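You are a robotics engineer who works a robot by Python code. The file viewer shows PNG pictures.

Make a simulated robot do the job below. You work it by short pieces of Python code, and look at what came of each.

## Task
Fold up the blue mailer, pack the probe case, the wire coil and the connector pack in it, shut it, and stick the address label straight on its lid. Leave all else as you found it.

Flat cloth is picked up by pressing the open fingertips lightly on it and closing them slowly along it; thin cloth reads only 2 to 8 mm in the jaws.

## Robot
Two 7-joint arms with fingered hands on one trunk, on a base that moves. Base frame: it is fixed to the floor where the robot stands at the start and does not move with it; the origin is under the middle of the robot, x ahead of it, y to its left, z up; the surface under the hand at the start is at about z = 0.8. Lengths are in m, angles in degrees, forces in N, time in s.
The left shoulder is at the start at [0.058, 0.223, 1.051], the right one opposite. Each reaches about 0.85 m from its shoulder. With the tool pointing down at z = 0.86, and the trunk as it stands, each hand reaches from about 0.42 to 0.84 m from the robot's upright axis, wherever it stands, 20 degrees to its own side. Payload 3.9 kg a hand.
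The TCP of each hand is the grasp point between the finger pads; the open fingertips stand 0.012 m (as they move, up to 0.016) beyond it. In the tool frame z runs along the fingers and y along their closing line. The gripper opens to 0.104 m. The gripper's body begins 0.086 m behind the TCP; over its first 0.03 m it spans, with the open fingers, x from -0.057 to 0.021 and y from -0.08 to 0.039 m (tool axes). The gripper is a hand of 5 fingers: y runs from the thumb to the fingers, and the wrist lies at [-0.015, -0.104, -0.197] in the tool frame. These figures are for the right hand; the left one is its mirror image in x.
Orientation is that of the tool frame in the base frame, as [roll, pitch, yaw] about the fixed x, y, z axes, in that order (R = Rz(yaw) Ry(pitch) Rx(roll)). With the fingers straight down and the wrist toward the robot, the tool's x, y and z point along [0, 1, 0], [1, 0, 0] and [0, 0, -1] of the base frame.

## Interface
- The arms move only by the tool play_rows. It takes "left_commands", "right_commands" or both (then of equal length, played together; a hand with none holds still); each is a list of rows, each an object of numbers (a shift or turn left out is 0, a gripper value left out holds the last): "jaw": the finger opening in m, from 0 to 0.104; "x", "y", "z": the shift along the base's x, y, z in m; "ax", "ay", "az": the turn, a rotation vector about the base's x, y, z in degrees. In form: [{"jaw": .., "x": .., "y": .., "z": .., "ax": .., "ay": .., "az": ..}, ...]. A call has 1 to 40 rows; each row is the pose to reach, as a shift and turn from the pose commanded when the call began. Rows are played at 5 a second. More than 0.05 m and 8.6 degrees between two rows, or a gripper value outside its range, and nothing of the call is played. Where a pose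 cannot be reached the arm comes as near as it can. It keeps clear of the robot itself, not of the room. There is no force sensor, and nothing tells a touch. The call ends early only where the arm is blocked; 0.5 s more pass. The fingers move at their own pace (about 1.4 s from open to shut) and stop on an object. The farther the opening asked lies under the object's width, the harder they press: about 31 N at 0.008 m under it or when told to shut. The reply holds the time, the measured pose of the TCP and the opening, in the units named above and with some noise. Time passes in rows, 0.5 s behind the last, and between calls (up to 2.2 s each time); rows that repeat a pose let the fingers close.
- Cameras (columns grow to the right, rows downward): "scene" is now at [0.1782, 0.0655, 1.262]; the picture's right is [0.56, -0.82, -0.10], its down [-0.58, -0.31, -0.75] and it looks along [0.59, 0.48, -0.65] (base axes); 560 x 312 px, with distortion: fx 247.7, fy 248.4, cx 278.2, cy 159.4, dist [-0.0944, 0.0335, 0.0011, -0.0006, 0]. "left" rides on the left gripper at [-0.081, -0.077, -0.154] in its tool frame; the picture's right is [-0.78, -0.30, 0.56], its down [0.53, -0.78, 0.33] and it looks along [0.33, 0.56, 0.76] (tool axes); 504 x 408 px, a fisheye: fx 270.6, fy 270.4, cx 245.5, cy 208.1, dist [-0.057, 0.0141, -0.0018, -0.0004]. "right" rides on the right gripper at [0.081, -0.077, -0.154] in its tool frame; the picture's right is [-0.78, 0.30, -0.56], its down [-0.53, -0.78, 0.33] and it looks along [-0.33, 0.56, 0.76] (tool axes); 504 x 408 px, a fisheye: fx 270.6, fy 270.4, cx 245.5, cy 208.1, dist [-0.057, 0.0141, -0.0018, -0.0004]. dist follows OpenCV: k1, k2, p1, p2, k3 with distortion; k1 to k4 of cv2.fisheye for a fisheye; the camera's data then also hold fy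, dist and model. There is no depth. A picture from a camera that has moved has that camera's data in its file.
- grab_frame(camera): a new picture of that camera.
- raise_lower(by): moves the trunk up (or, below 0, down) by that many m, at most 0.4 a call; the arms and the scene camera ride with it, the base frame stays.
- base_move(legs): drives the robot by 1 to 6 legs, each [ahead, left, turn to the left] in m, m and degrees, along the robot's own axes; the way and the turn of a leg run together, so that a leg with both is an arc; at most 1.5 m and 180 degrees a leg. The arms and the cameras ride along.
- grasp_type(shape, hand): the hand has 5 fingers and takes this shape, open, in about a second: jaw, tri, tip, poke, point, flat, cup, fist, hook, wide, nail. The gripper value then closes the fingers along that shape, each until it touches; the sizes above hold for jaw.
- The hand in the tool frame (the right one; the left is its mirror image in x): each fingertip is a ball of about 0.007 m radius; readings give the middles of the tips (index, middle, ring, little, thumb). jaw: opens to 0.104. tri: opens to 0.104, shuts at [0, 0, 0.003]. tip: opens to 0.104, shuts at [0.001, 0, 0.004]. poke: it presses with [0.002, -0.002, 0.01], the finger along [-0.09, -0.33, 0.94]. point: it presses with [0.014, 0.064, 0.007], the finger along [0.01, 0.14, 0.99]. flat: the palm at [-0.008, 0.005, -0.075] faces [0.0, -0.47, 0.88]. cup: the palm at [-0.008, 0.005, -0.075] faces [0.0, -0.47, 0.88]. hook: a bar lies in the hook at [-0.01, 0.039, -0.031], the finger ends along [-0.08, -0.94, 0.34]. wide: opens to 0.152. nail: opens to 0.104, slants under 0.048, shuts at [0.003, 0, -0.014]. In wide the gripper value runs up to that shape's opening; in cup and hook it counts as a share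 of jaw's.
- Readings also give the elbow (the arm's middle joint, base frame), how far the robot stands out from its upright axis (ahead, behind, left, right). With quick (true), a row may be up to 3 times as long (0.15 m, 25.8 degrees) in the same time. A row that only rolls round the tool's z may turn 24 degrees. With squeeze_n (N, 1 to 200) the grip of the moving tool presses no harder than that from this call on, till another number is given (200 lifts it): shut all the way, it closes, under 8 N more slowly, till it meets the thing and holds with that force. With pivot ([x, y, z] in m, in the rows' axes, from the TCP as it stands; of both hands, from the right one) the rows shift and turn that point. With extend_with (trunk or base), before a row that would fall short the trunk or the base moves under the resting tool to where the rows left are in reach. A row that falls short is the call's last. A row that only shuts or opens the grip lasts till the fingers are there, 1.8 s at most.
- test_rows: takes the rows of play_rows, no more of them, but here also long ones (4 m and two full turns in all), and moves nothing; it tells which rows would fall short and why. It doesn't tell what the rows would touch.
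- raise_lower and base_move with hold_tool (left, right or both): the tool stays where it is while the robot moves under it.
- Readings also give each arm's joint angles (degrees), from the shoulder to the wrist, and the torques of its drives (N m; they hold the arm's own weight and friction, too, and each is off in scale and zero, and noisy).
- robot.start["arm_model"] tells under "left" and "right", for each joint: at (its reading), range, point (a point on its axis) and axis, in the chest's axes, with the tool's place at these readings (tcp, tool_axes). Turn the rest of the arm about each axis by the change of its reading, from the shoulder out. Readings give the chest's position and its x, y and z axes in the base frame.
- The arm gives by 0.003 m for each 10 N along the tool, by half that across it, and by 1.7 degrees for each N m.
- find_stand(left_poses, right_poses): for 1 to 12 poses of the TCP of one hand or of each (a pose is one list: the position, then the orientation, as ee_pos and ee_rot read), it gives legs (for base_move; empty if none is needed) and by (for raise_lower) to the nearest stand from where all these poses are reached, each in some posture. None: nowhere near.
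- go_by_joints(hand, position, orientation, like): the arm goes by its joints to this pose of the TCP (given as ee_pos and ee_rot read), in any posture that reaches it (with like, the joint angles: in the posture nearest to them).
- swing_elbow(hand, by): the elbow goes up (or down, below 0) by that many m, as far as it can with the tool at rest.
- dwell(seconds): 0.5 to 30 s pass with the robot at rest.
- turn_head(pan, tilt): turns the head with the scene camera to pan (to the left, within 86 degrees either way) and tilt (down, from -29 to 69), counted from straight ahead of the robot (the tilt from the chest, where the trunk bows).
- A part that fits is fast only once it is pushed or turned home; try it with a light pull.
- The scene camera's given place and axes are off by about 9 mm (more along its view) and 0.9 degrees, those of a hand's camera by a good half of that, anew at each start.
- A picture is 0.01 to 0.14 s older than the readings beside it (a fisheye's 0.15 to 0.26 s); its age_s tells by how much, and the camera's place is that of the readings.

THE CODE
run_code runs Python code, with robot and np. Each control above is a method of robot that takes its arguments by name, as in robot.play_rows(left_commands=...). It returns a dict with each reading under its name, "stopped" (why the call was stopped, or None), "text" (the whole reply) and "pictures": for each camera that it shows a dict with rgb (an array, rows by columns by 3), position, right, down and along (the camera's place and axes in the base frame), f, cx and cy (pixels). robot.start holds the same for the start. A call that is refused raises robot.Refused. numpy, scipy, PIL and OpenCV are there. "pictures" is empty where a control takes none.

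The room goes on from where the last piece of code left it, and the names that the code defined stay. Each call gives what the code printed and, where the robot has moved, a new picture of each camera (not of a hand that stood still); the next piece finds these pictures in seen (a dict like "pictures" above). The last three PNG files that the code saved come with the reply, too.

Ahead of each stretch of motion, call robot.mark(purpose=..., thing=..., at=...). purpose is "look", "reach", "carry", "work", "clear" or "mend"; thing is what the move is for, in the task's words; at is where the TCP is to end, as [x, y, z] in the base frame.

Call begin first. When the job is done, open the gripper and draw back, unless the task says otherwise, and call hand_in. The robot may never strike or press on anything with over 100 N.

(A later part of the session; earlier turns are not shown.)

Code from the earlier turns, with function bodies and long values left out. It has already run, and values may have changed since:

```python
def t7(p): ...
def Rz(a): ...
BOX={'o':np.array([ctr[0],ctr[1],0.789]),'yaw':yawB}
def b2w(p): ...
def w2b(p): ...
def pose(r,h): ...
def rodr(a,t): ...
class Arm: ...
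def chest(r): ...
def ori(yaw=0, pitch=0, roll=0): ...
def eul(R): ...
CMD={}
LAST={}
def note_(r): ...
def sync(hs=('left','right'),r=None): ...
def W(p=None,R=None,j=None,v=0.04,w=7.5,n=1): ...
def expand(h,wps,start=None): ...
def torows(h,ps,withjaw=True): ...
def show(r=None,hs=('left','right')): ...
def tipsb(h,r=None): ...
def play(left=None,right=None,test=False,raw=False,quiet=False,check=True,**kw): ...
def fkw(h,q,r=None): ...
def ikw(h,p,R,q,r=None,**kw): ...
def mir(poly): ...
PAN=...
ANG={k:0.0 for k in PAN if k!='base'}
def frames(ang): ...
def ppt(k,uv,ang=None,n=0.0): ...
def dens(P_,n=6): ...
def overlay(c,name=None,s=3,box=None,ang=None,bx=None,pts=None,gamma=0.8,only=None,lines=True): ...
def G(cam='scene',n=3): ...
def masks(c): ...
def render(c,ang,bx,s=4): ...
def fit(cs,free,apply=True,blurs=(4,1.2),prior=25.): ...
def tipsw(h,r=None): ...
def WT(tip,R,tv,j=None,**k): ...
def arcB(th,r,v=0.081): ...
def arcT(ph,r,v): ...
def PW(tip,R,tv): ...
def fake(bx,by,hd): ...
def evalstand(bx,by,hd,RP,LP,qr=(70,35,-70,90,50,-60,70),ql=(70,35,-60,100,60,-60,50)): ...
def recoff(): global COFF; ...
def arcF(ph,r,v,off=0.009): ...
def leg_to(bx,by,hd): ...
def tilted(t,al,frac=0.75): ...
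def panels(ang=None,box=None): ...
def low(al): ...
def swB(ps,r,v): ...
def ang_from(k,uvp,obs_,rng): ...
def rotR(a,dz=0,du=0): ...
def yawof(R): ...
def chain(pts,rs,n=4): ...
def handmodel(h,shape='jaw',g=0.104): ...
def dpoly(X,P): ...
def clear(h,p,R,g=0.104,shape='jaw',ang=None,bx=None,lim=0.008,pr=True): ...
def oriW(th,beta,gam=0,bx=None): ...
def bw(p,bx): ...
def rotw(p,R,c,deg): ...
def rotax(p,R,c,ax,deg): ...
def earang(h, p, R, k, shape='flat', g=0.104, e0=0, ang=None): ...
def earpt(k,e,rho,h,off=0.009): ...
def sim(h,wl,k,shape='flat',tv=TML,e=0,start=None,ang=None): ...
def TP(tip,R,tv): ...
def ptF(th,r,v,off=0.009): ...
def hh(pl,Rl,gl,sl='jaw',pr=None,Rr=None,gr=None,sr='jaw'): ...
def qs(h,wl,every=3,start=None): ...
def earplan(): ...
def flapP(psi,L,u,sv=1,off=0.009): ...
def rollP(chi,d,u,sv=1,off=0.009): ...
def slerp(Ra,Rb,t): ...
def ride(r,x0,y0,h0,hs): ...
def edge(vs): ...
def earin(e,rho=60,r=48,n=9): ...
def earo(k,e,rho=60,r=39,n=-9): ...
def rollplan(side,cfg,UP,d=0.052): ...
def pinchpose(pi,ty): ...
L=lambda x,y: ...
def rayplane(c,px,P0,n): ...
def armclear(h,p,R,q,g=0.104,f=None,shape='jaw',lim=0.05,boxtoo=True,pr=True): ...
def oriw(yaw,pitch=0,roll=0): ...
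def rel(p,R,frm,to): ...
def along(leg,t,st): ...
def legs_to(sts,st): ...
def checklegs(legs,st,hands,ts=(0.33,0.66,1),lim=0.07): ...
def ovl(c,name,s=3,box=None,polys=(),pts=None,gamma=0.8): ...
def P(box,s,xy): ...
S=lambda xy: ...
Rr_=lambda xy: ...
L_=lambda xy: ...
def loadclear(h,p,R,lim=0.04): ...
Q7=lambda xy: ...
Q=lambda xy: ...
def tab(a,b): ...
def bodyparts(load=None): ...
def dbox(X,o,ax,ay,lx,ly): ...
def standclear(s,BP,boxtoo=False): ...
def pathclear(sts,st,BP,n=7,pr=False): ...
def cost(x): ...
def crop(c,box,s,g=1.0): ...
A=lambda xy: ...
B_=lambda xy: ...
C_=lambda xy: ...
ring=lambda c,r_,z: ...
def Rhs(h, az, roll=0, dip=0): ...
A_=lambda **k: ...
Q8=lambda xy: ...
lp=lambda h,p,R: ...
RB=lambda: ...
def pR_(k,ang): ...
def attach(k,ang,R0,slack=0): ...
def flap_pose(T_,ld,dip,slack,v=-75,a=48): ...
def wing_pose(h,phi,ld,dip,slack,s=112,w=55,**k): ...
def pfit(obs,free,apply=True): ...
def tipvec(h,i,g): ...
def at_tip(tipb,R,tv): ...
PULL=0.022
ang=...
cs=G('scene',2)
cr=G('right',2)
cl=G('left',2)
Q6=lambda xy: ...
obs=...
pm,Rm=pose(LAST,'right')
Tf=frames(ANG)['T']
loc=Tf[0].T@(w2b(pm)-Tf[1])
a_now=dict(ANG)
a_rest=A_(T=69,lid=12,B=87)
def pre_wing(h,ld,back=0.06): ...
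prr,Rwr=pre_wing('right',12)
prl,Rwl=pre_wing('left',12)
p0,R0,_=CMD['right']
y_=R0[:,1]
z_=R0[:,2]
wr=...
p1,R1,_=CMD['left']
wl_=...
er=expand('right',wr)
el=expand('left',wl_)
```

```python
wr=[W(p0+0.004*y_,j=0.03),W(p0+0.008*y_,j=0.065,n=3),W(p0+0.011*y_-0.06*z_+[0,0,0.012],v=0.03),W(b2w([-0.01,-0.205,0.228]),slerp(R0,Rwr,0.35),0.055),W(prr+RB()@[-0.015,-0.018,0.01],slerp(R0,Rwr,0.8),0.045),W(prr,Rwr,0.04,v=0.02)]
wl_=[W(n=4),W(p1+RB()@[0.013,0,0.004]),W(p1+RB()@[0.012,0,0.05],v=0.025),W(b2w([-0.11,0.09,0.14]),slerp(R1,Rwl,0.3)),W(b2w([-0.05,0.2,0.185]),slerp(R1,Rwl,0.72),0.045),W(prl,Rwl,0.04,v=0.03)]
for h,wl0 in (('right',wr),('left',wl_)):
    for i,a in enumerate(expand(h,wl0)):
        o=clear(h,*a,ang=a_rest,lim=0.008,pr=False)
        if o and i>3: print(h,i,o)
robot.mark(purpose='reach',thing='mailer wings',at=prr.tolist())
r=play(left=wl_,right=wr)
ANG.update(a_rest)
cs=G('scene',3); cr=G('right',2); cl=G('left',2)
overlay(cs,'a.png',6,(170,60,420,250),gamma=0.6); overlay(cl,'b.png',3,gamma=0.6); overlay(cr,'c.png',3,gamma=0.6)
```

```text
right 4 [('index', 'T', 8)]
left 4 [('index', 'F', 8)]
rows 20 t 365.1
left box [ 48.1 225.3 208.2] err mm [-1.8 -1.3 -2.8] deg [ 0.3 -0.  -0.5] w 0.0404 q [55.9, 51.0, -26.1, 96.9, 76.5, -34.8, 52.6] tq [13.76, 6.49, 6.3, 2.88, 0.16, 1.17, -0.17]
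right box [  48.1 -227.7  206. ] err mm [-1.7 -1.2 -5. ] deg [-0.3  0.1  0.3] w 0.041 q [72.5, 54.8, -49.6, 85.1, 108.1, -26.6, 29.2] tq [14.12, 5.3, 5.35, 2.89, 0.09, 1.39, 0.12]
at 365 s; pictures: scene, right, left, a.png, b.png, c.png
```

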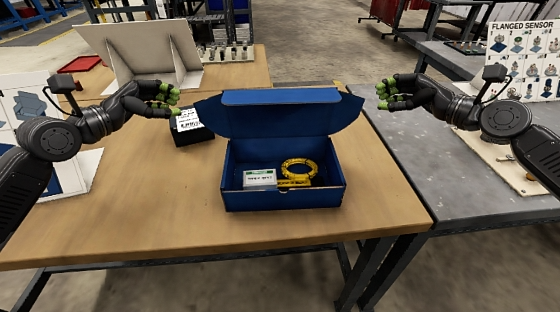

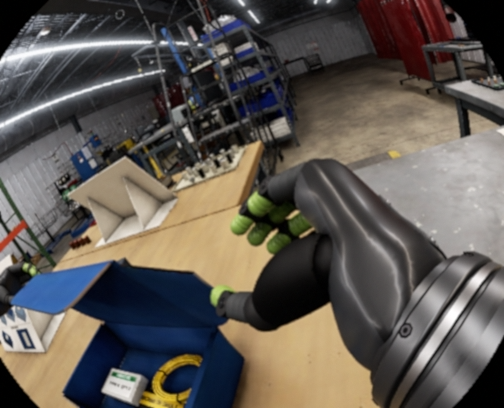

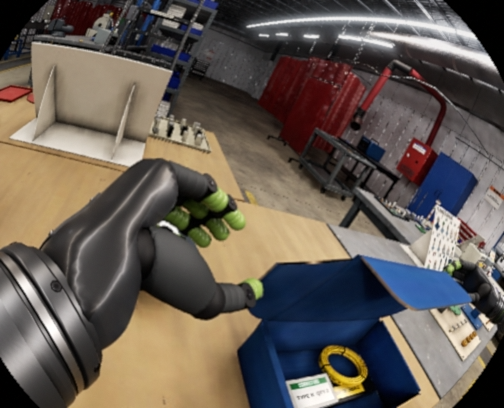

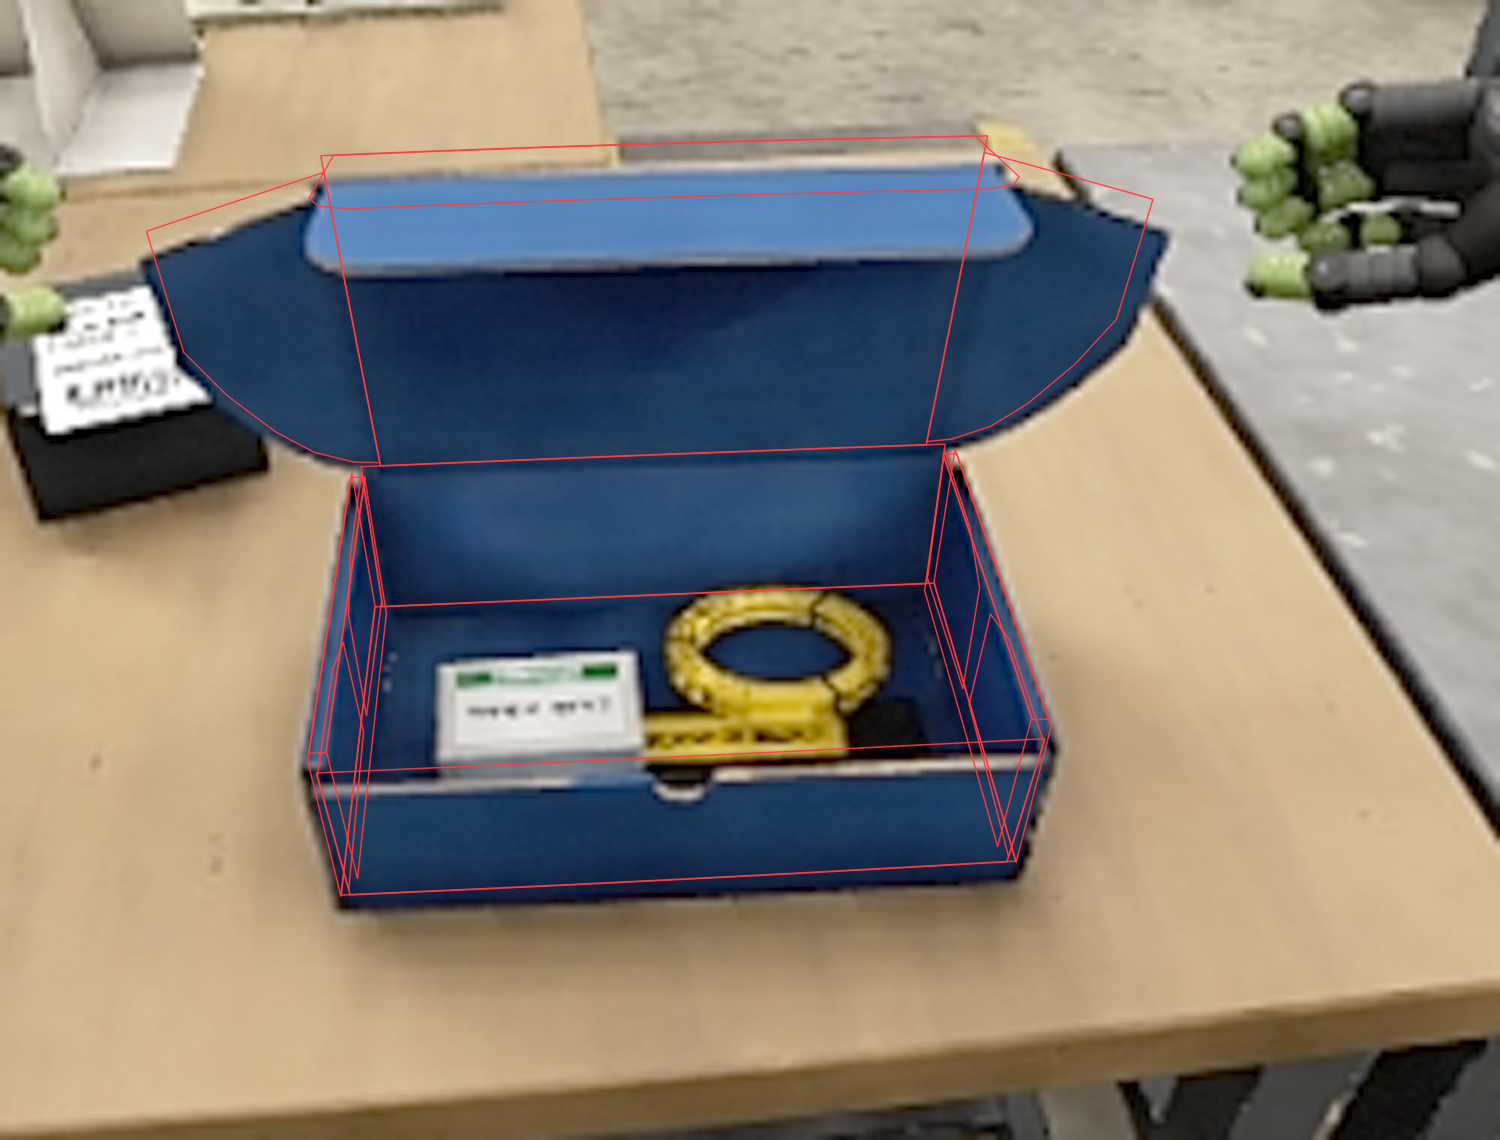

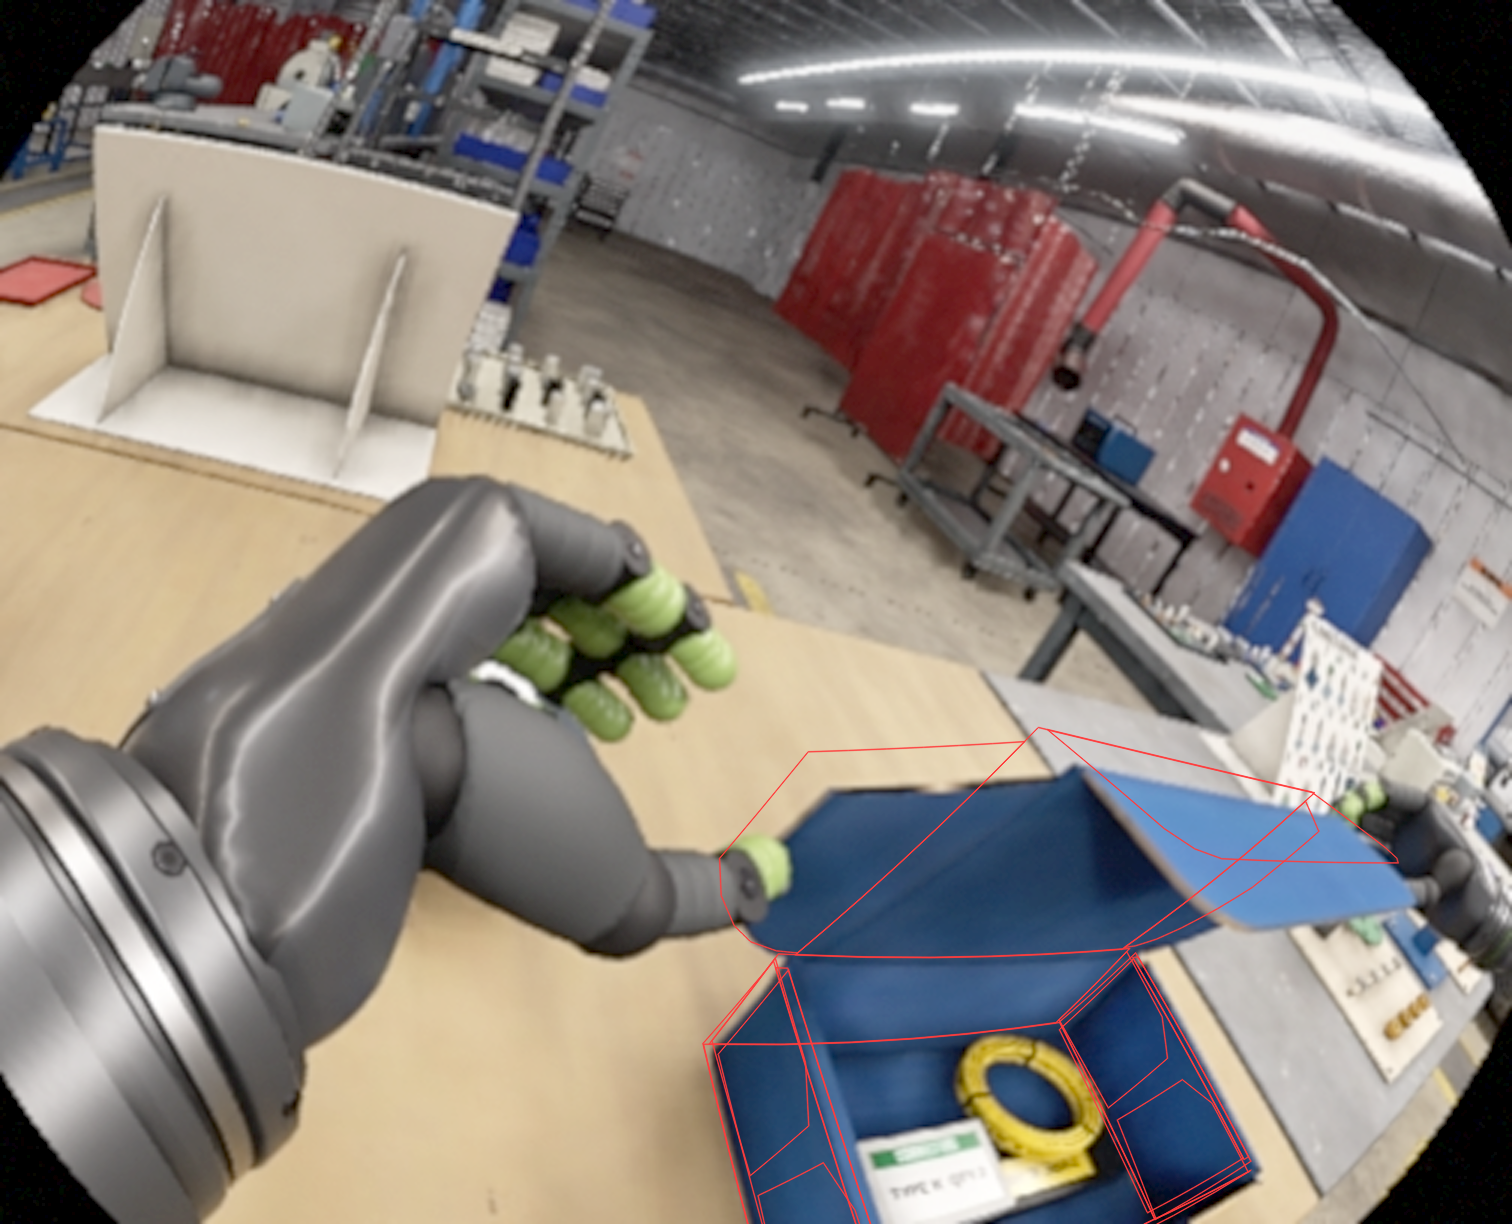

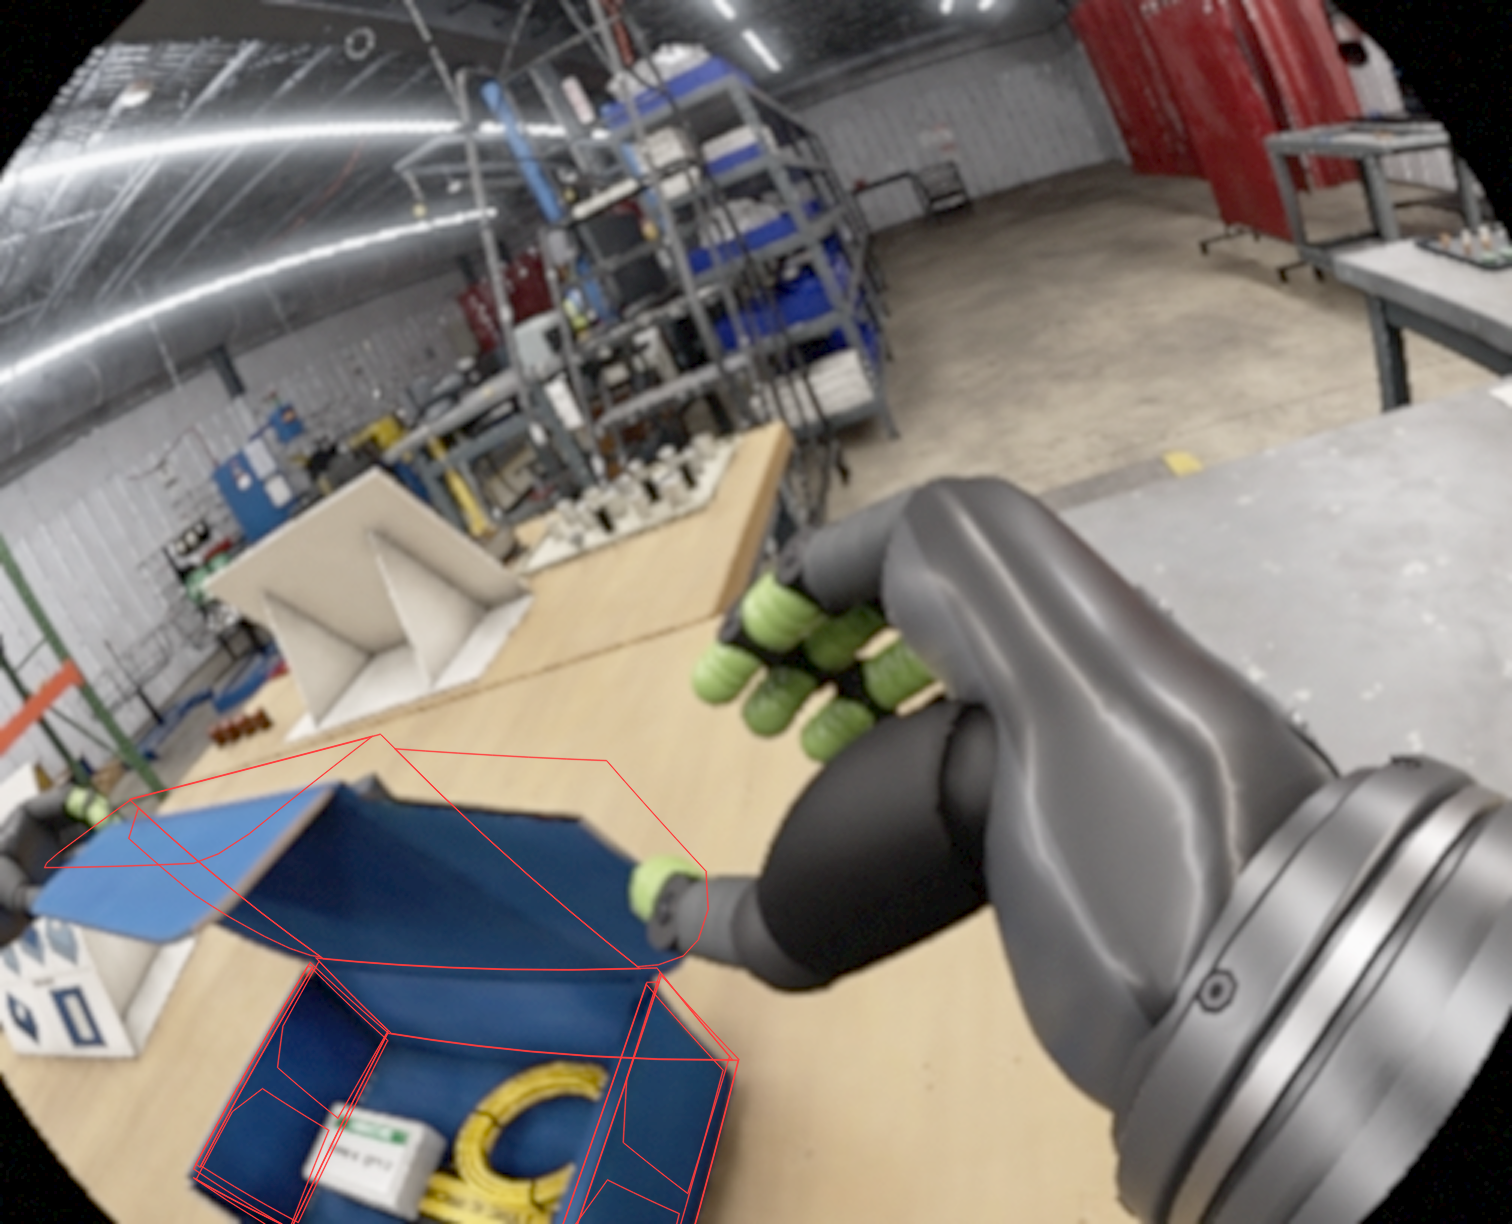

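```python
obs=[(cs,Q6((1020,881)),'base',(-82,-131)),(cs,Q6((340,912)),'base',(-82,131)),(cs,Q6((140,262)),'wL',(288,188)),(cs,Q6((1170,235)),'wR',(288,-188)),(cs,Q6((1001,166)),'lid',(317,-119)),(cs,Q6((360,274)),'T',(389.5,92)),(cs,Q6((360,470)),'B',(160,125)),(cs,Q6((950,452)),'B',(160,-125)),(cs,Q6((1047,760)),'F',(-159,-127.5)),(cs,Q6((315,790)),'F',(-159,127.5)),
(cl,Q((832,790)),'wL',(288,188)),(cl,Q((1078,767)),'lid',(317,119)),(cl,Q((1255,930)),'T',(389.5,92)),(cl,Q((1258,1170)),'oR',PAN['oR'][3][0]),(cr,Q((582,818)),'wR',(288,-188)),(cr,Q((373,776)),'lid',(317,-119)),(cr,Q((165,942)),'T',(389.5,-92))]
obs.pop(13)
pfit(obs,['x','y','yaw','lid','T','B','F','wL','wR'])
overlay(cs,'a.png',6,(170,60,420,250),gamma=0.6); overlay(cl,'b.png',3,gamma=0.6); overlay(cr,'c.png',3,gamma=0.6)
```

```text
pfit {'lid': 12.8, 'T': 72.0, 'B': 89.1, 'F': 85.6, 'wL': -1.7, 'wR': 3.3} [0.4131 0.0611 0.8   ] 3.94 res [0.8, -0.4, 0.6, 0.0, 0.6, -1.5, 0.8, -0.6, 0.7, -0.5, 3.0, -1.5, 1.5, 1.9, -0.1, 1.3, 1.4, -0.5, 0.6, 0.2, -1.2, 0.7, -3.4, 1.5, -1.1, 0.4, 2.3, 0.8, -5.7, 0.6, 1.4, -1.8]
at 365 s; pictures: a.png, b.png, c.png
```

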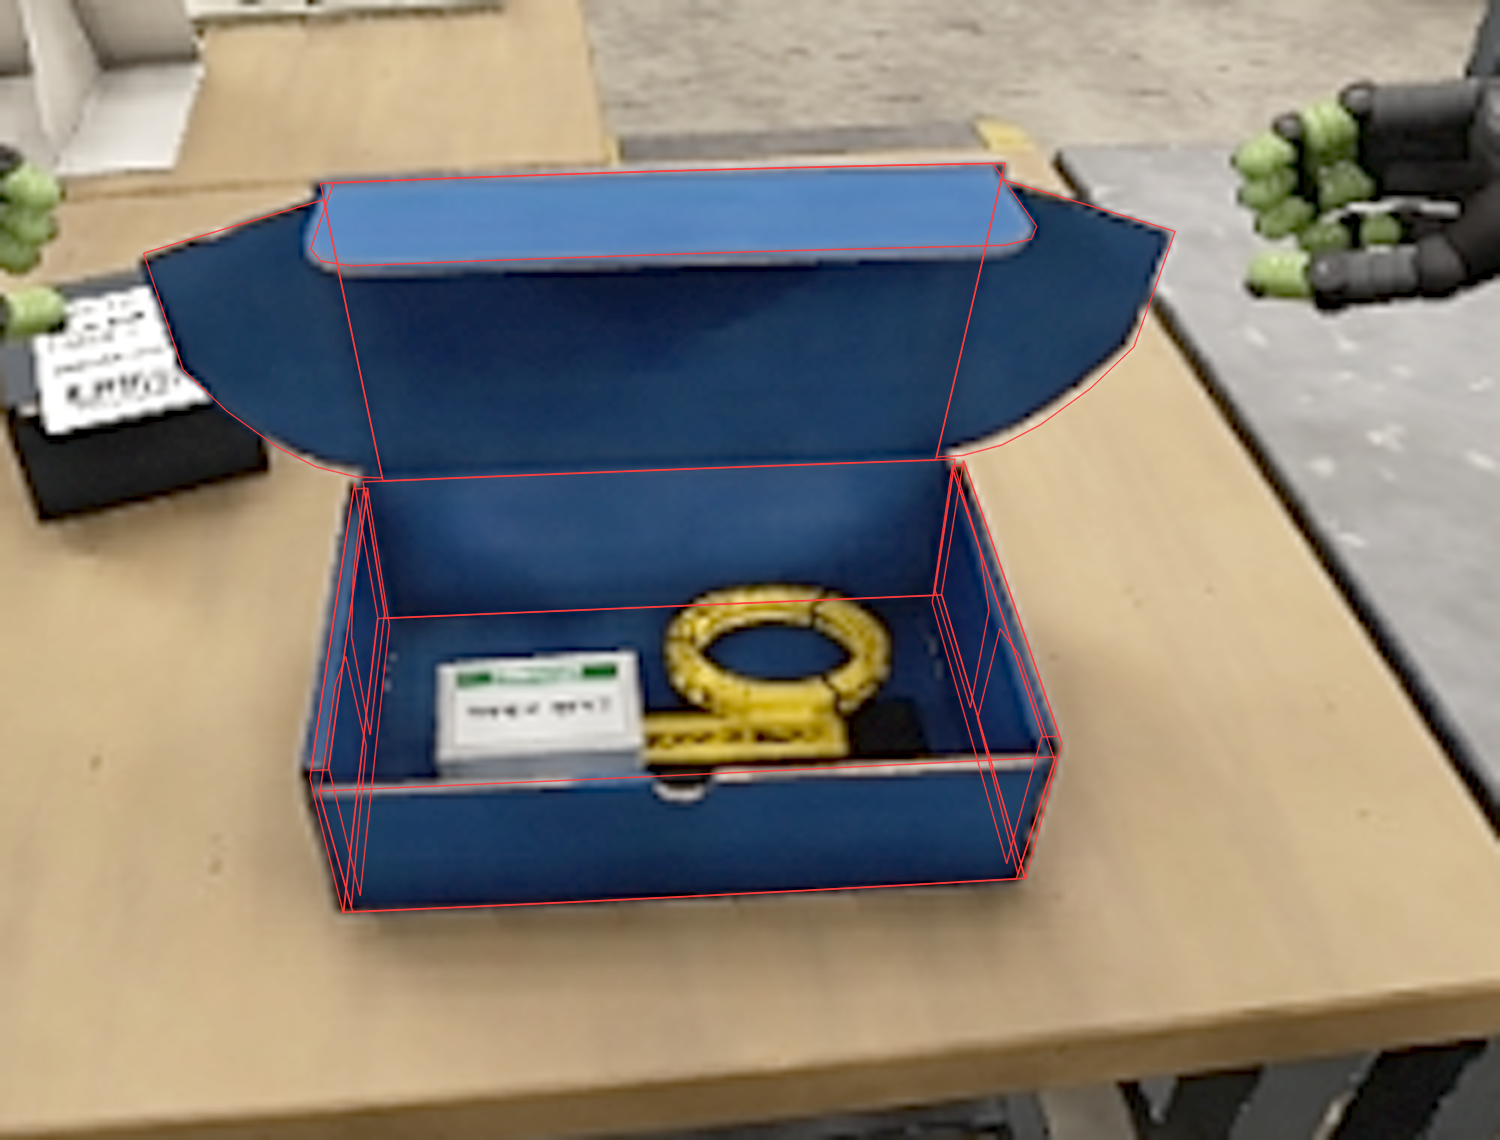

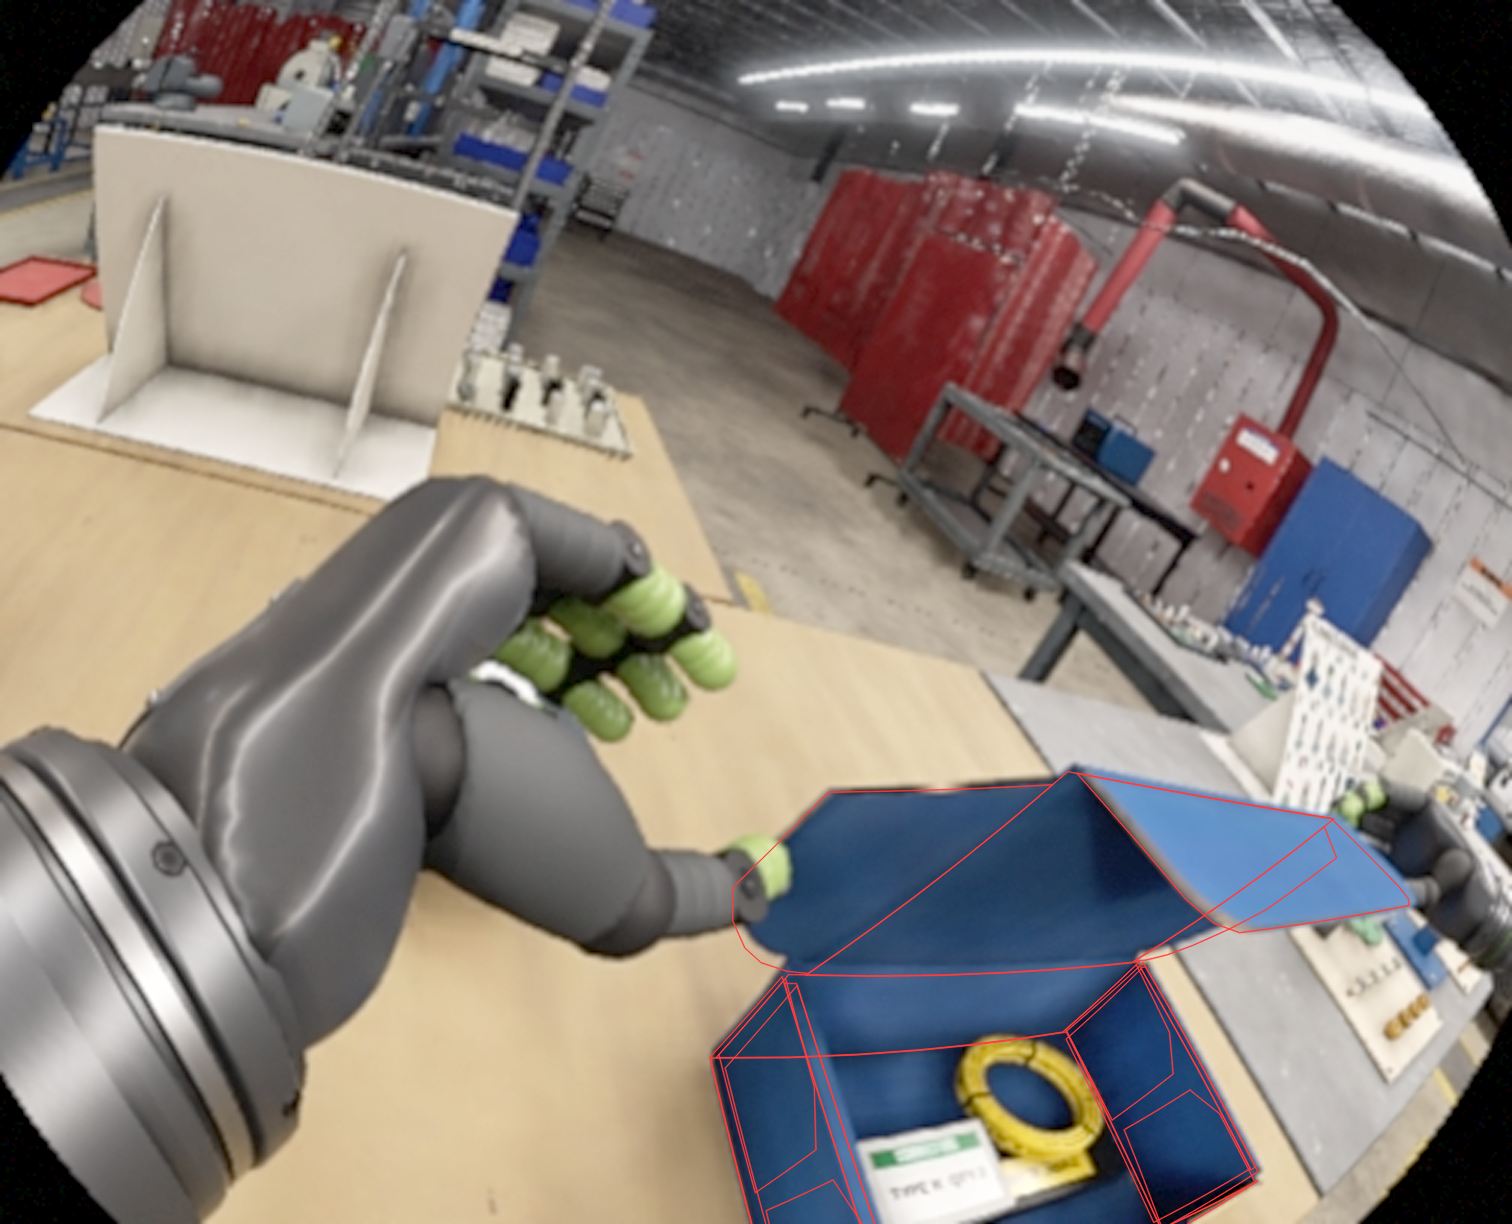

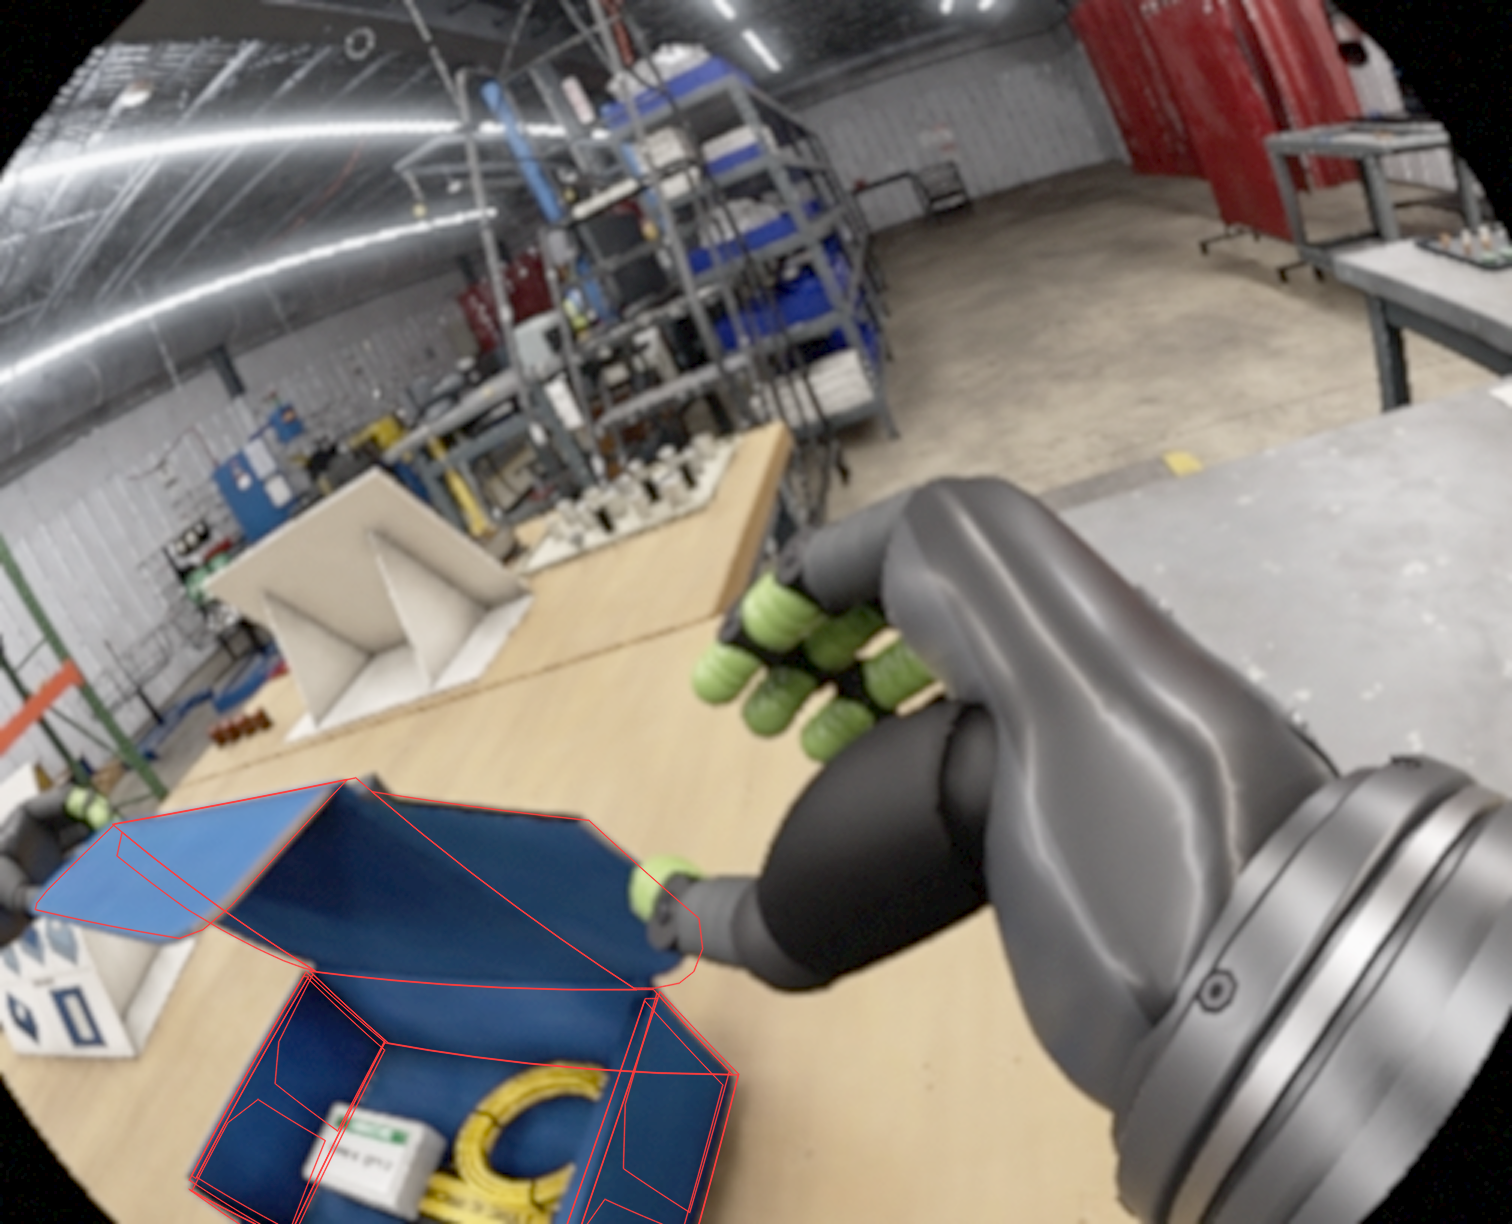

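```python
obs=[o for o in obs if not (o[0] is cr and o[2]=='lid')]+[(cl,Q((786,958)),'B',(160,127.5)),(cl,Q((1133,950)),'B',(160,-127.5)),(cr,Q((657,975)),'B',(160,-127.5)),(cr,Q((315,960)),'B',(160,127.5))]
ANG.update(wL=0,wR=0); pfit(obs,['x','y','yaw','lid','T','B','F'])
Bw=ANG['B']; b0=ANG['lid']+Bw-90
def wp(h,phi,beta,dip,sl): return wing_pose(h,phi,beta+90-Bw,dip,sl,s=113,w=55)
KEY=np.array([(0,b0,25,-12),(14,b0,25,-10),(35,b0-3,24,-2),(60,7,23,9),(82,6,22,18),(97,7,22,23),(97,20,31,23),(97,35,41,23)],float)
for phi,be,dip,sl in KEY:
    P_={h:wp(h,phi,be,dip,sl) for h in ('left','right')}
    o=[x for x in clear('right',*P_['right'][:2],0.005,ang=P_['right'][2],lim=0.015,pr=False) if x[1]!='wR']
    print(phi,be,(w2b(P_['right'][0])*1000).round(),'hh',hh(*P_['left'][:2],0.005,'jaw',*P_['right'][:2],0.005),o)
def wingrows(h,K):
    out=[]
    for a,b in zip(K[:-1],K[1:]):
        n=int(np.ceil(max(abs(b[0]-a[0])/7,abs(b[1]-a[1])/4)))
        for t in np.arange(1,n+1)/n: out.append(W(*wp(h,*(a+(b-a)*t))[:2],w=8.5))
    return out
app={}
for h in ('left','right'):
    p,R,_=wp(h,*KEY[0]); dz=np.array([0,0,0.003])
    app[h]=[W(p-0.04*R[:,2]+dz,R,0.04,n=2),W(p-0.012*R[:,2]+dz,j=0.032,n=2),W(p+dz,j=0.02,n=2),W(j=0.001,n=3)]
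    for i,a in enumerate(expand(h,app[h])[:6]): print(h,i,clear(h,*a,lim=0.008,pr=False),end='; ')
print()
_=play(left=app['left']+wingrows('left',KEY),right=app['right']+wingrows('right',KEY),test=True)
qs('right',app['right']+wingrows('right',KEY),4); qs('left',app['left']+wingrows('left',KEY),4)
```

```text
pfit {'lid': 17.8, 'T': 67.9, 'B': 86.7, 'F': 83.8} [0.4156 0.0622 0.8   ] 3.28 res [-0.0, -0.7, -0.0, -1.4, 0.7, -0.8, 0.5, -0.7, 0.7, 0.8, 2.4, -1.6, 1.8, 0.3, -0.4, 0.3, 0.7, 0.1, -0.2, -0.3, -2.6, 2.0, -4.8, 2.8, -1.6, 0.2, 3.4, -0.2, -0.4, -0.3, -0.5, 1.0, 1.1, 2.2, -0.1, 2.1, 0.1, 0.9]
0.0 14.534343444630679 [  59. -174.  188.] hh 0.326 []
14.0 14.534343444630679 [  46. -172.  185.] hh 0.319 []
35.0 11.534343444630679 [  33. -164.  183.] hh 0.299 []
60.0 7.0 [  26. -146.  185.] hh 0.26 []
82.0 6.0 [  21. -127.  185.] hh 0.146 []
97.0 7.0 [  19. -112.  184.] hh 0.046 []
97.0 20.0 [  -3. -112.  166.] hh 0.049 []
97.0 35.0 [ -23. -112.  140.] hh 0.054 [('little', 'eFR', 11), ('little', 'oR', 10), ('little', 'sR', 10), ('little', 'iR', 10)]
left 0 []; left 1 []; left 2 []; left 3 []; left 4 []; left 5 [('thumb', 'wL', 8)]; right 0 []; right 1 []; right 2 []; right 3 []; right 4 []; right 5 [('thumb', 'wR', 8)]; 
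33 rows: every row is in reach
left fingertips at the last pose, as now bent (base frame): [[0.396, 0.198, 0.94], [0.395, 0.196, 0.923], [0.389, 0.197, 0.908], [0.377, 0.2, 0.893], [0.382, 0.144, 0.94]]
right fingertips at the last pose, as now bent (base frame): [[0.412, -0.077, 0.938], [0.41, -0.075, 0.921], [0.405, -0.075, 0.904], [0.393, -0.082, 0.891], [0.391, -0.025, 0.938]]
0 [ 65.  50. -36.  87.  97. -33.  32.] 0.0
4 [ 60.  43. -30.  88.  88. -34.  34.] 0.0
8 [ 60.  42. -31.  88.  87. -33.  34.] 0.0
12 [ 49.  39. -25. 108.  29. -42.  92.] 0.0
16 [ 50.  29. -26. 116.   8. -66. 111.] 0.0
20 [ 50.  16. -28. 117. -10. -82. 117.] 0.0
24 [ 48.   1. -29. 113. -33. -89. 121.] 0.0
28 [ 39.  -1. -28. 117. -39. -81. 122.] 0.0
32 [ 32.   3. -31. 120. -43. -74. 131.] 0.0
0 [ 56.  51. -28.  97.  78. -32.  50.] 0.0
4 [ 58.  48. -34.  96.  74. -27.  51.] 0.0
8 [ 59.  47. -36.  96.  73. -26.  53.] 0.0
12 [ 45.  36. -23. 114.  20. -48.  98.] 0.0
16 [ 48.  25. -26. 119.   1. -72. 112.] 0.0
20 [ 48.  12. -29. 118. -18. -86. 118.] 0.0
24 [ 45.  -7. -26. 112. -43. -87. 118.] 0.0
28 [ 37.  -8. -27. 116. -48. -81. 121.] 0.0
32 [ 30.  -3. -31. 119. -52. -75. 131.] 0.0
at 365 s; pictures: scene
```

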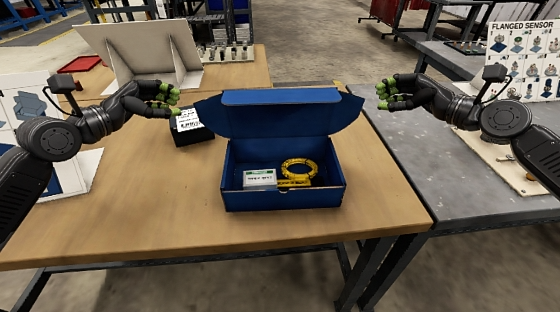

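```python
robot.mark(purpose='reach',thing='mailer wings',at=app['right'][2]['p'].tolist())
r=play(left=app['left'],right=app['right'],squeeze_n=15)
cs=G('scene',2); cr=G('right',2); cl=G('left',2)
overlay(cs,'a.png',6,(170,60,420,250),gamma=0.6); overlay(cl,'b.png',3,gamma=0.6); overlay(cr,'c.png',3,gamma=0.6); print(tipsb('left'),tipsb('right'))
```

```text
rows 9 t 370.0
left box [ 55.7 174.  188.9] err mm [-2.9  0.  -2.1] deg [ 0.3  0.3 -0.2] w 0.0076 q [55.3, 43.9, -28.6, 96.1, 72.1, -31.0, 48.8] tq [14.84, 5.92, 6.21, 4.12, 0.12, 1.33, -0.09]
right box [  56.9 -174.9  185.7] err mm [-1.7 -0.9 -5.3] deg [-0.3 -0.1  0.5] w 0.0 q [69.8, 50.7, -51.1, 87.9, 103.8, -19.9, 28.0] tq [14.68, 5.05, 6.11, 2.73, 0.16, 1.47, 0.16]
[[0.0642 0.1701 0.1961]
 [0.0673 0.1783 0.1816]
 [0.071  0.1872 0.1679]
 [0.0699 0.2048 0.1599]
 [0.0519 0.1719 0.1882]] [[ 0.0626 -0.1695  0.1903]
 [ 0.0658 -0.1785  0.1774]
 [ 0.069  -0.1883  0.1628]
 [ 0.0655 -0.2033  0.1547]
 [ 0.0525 -0.1711  0.1821]]
at 370 s; pictures: scene, right, left, a.png, b.png, c.png
```

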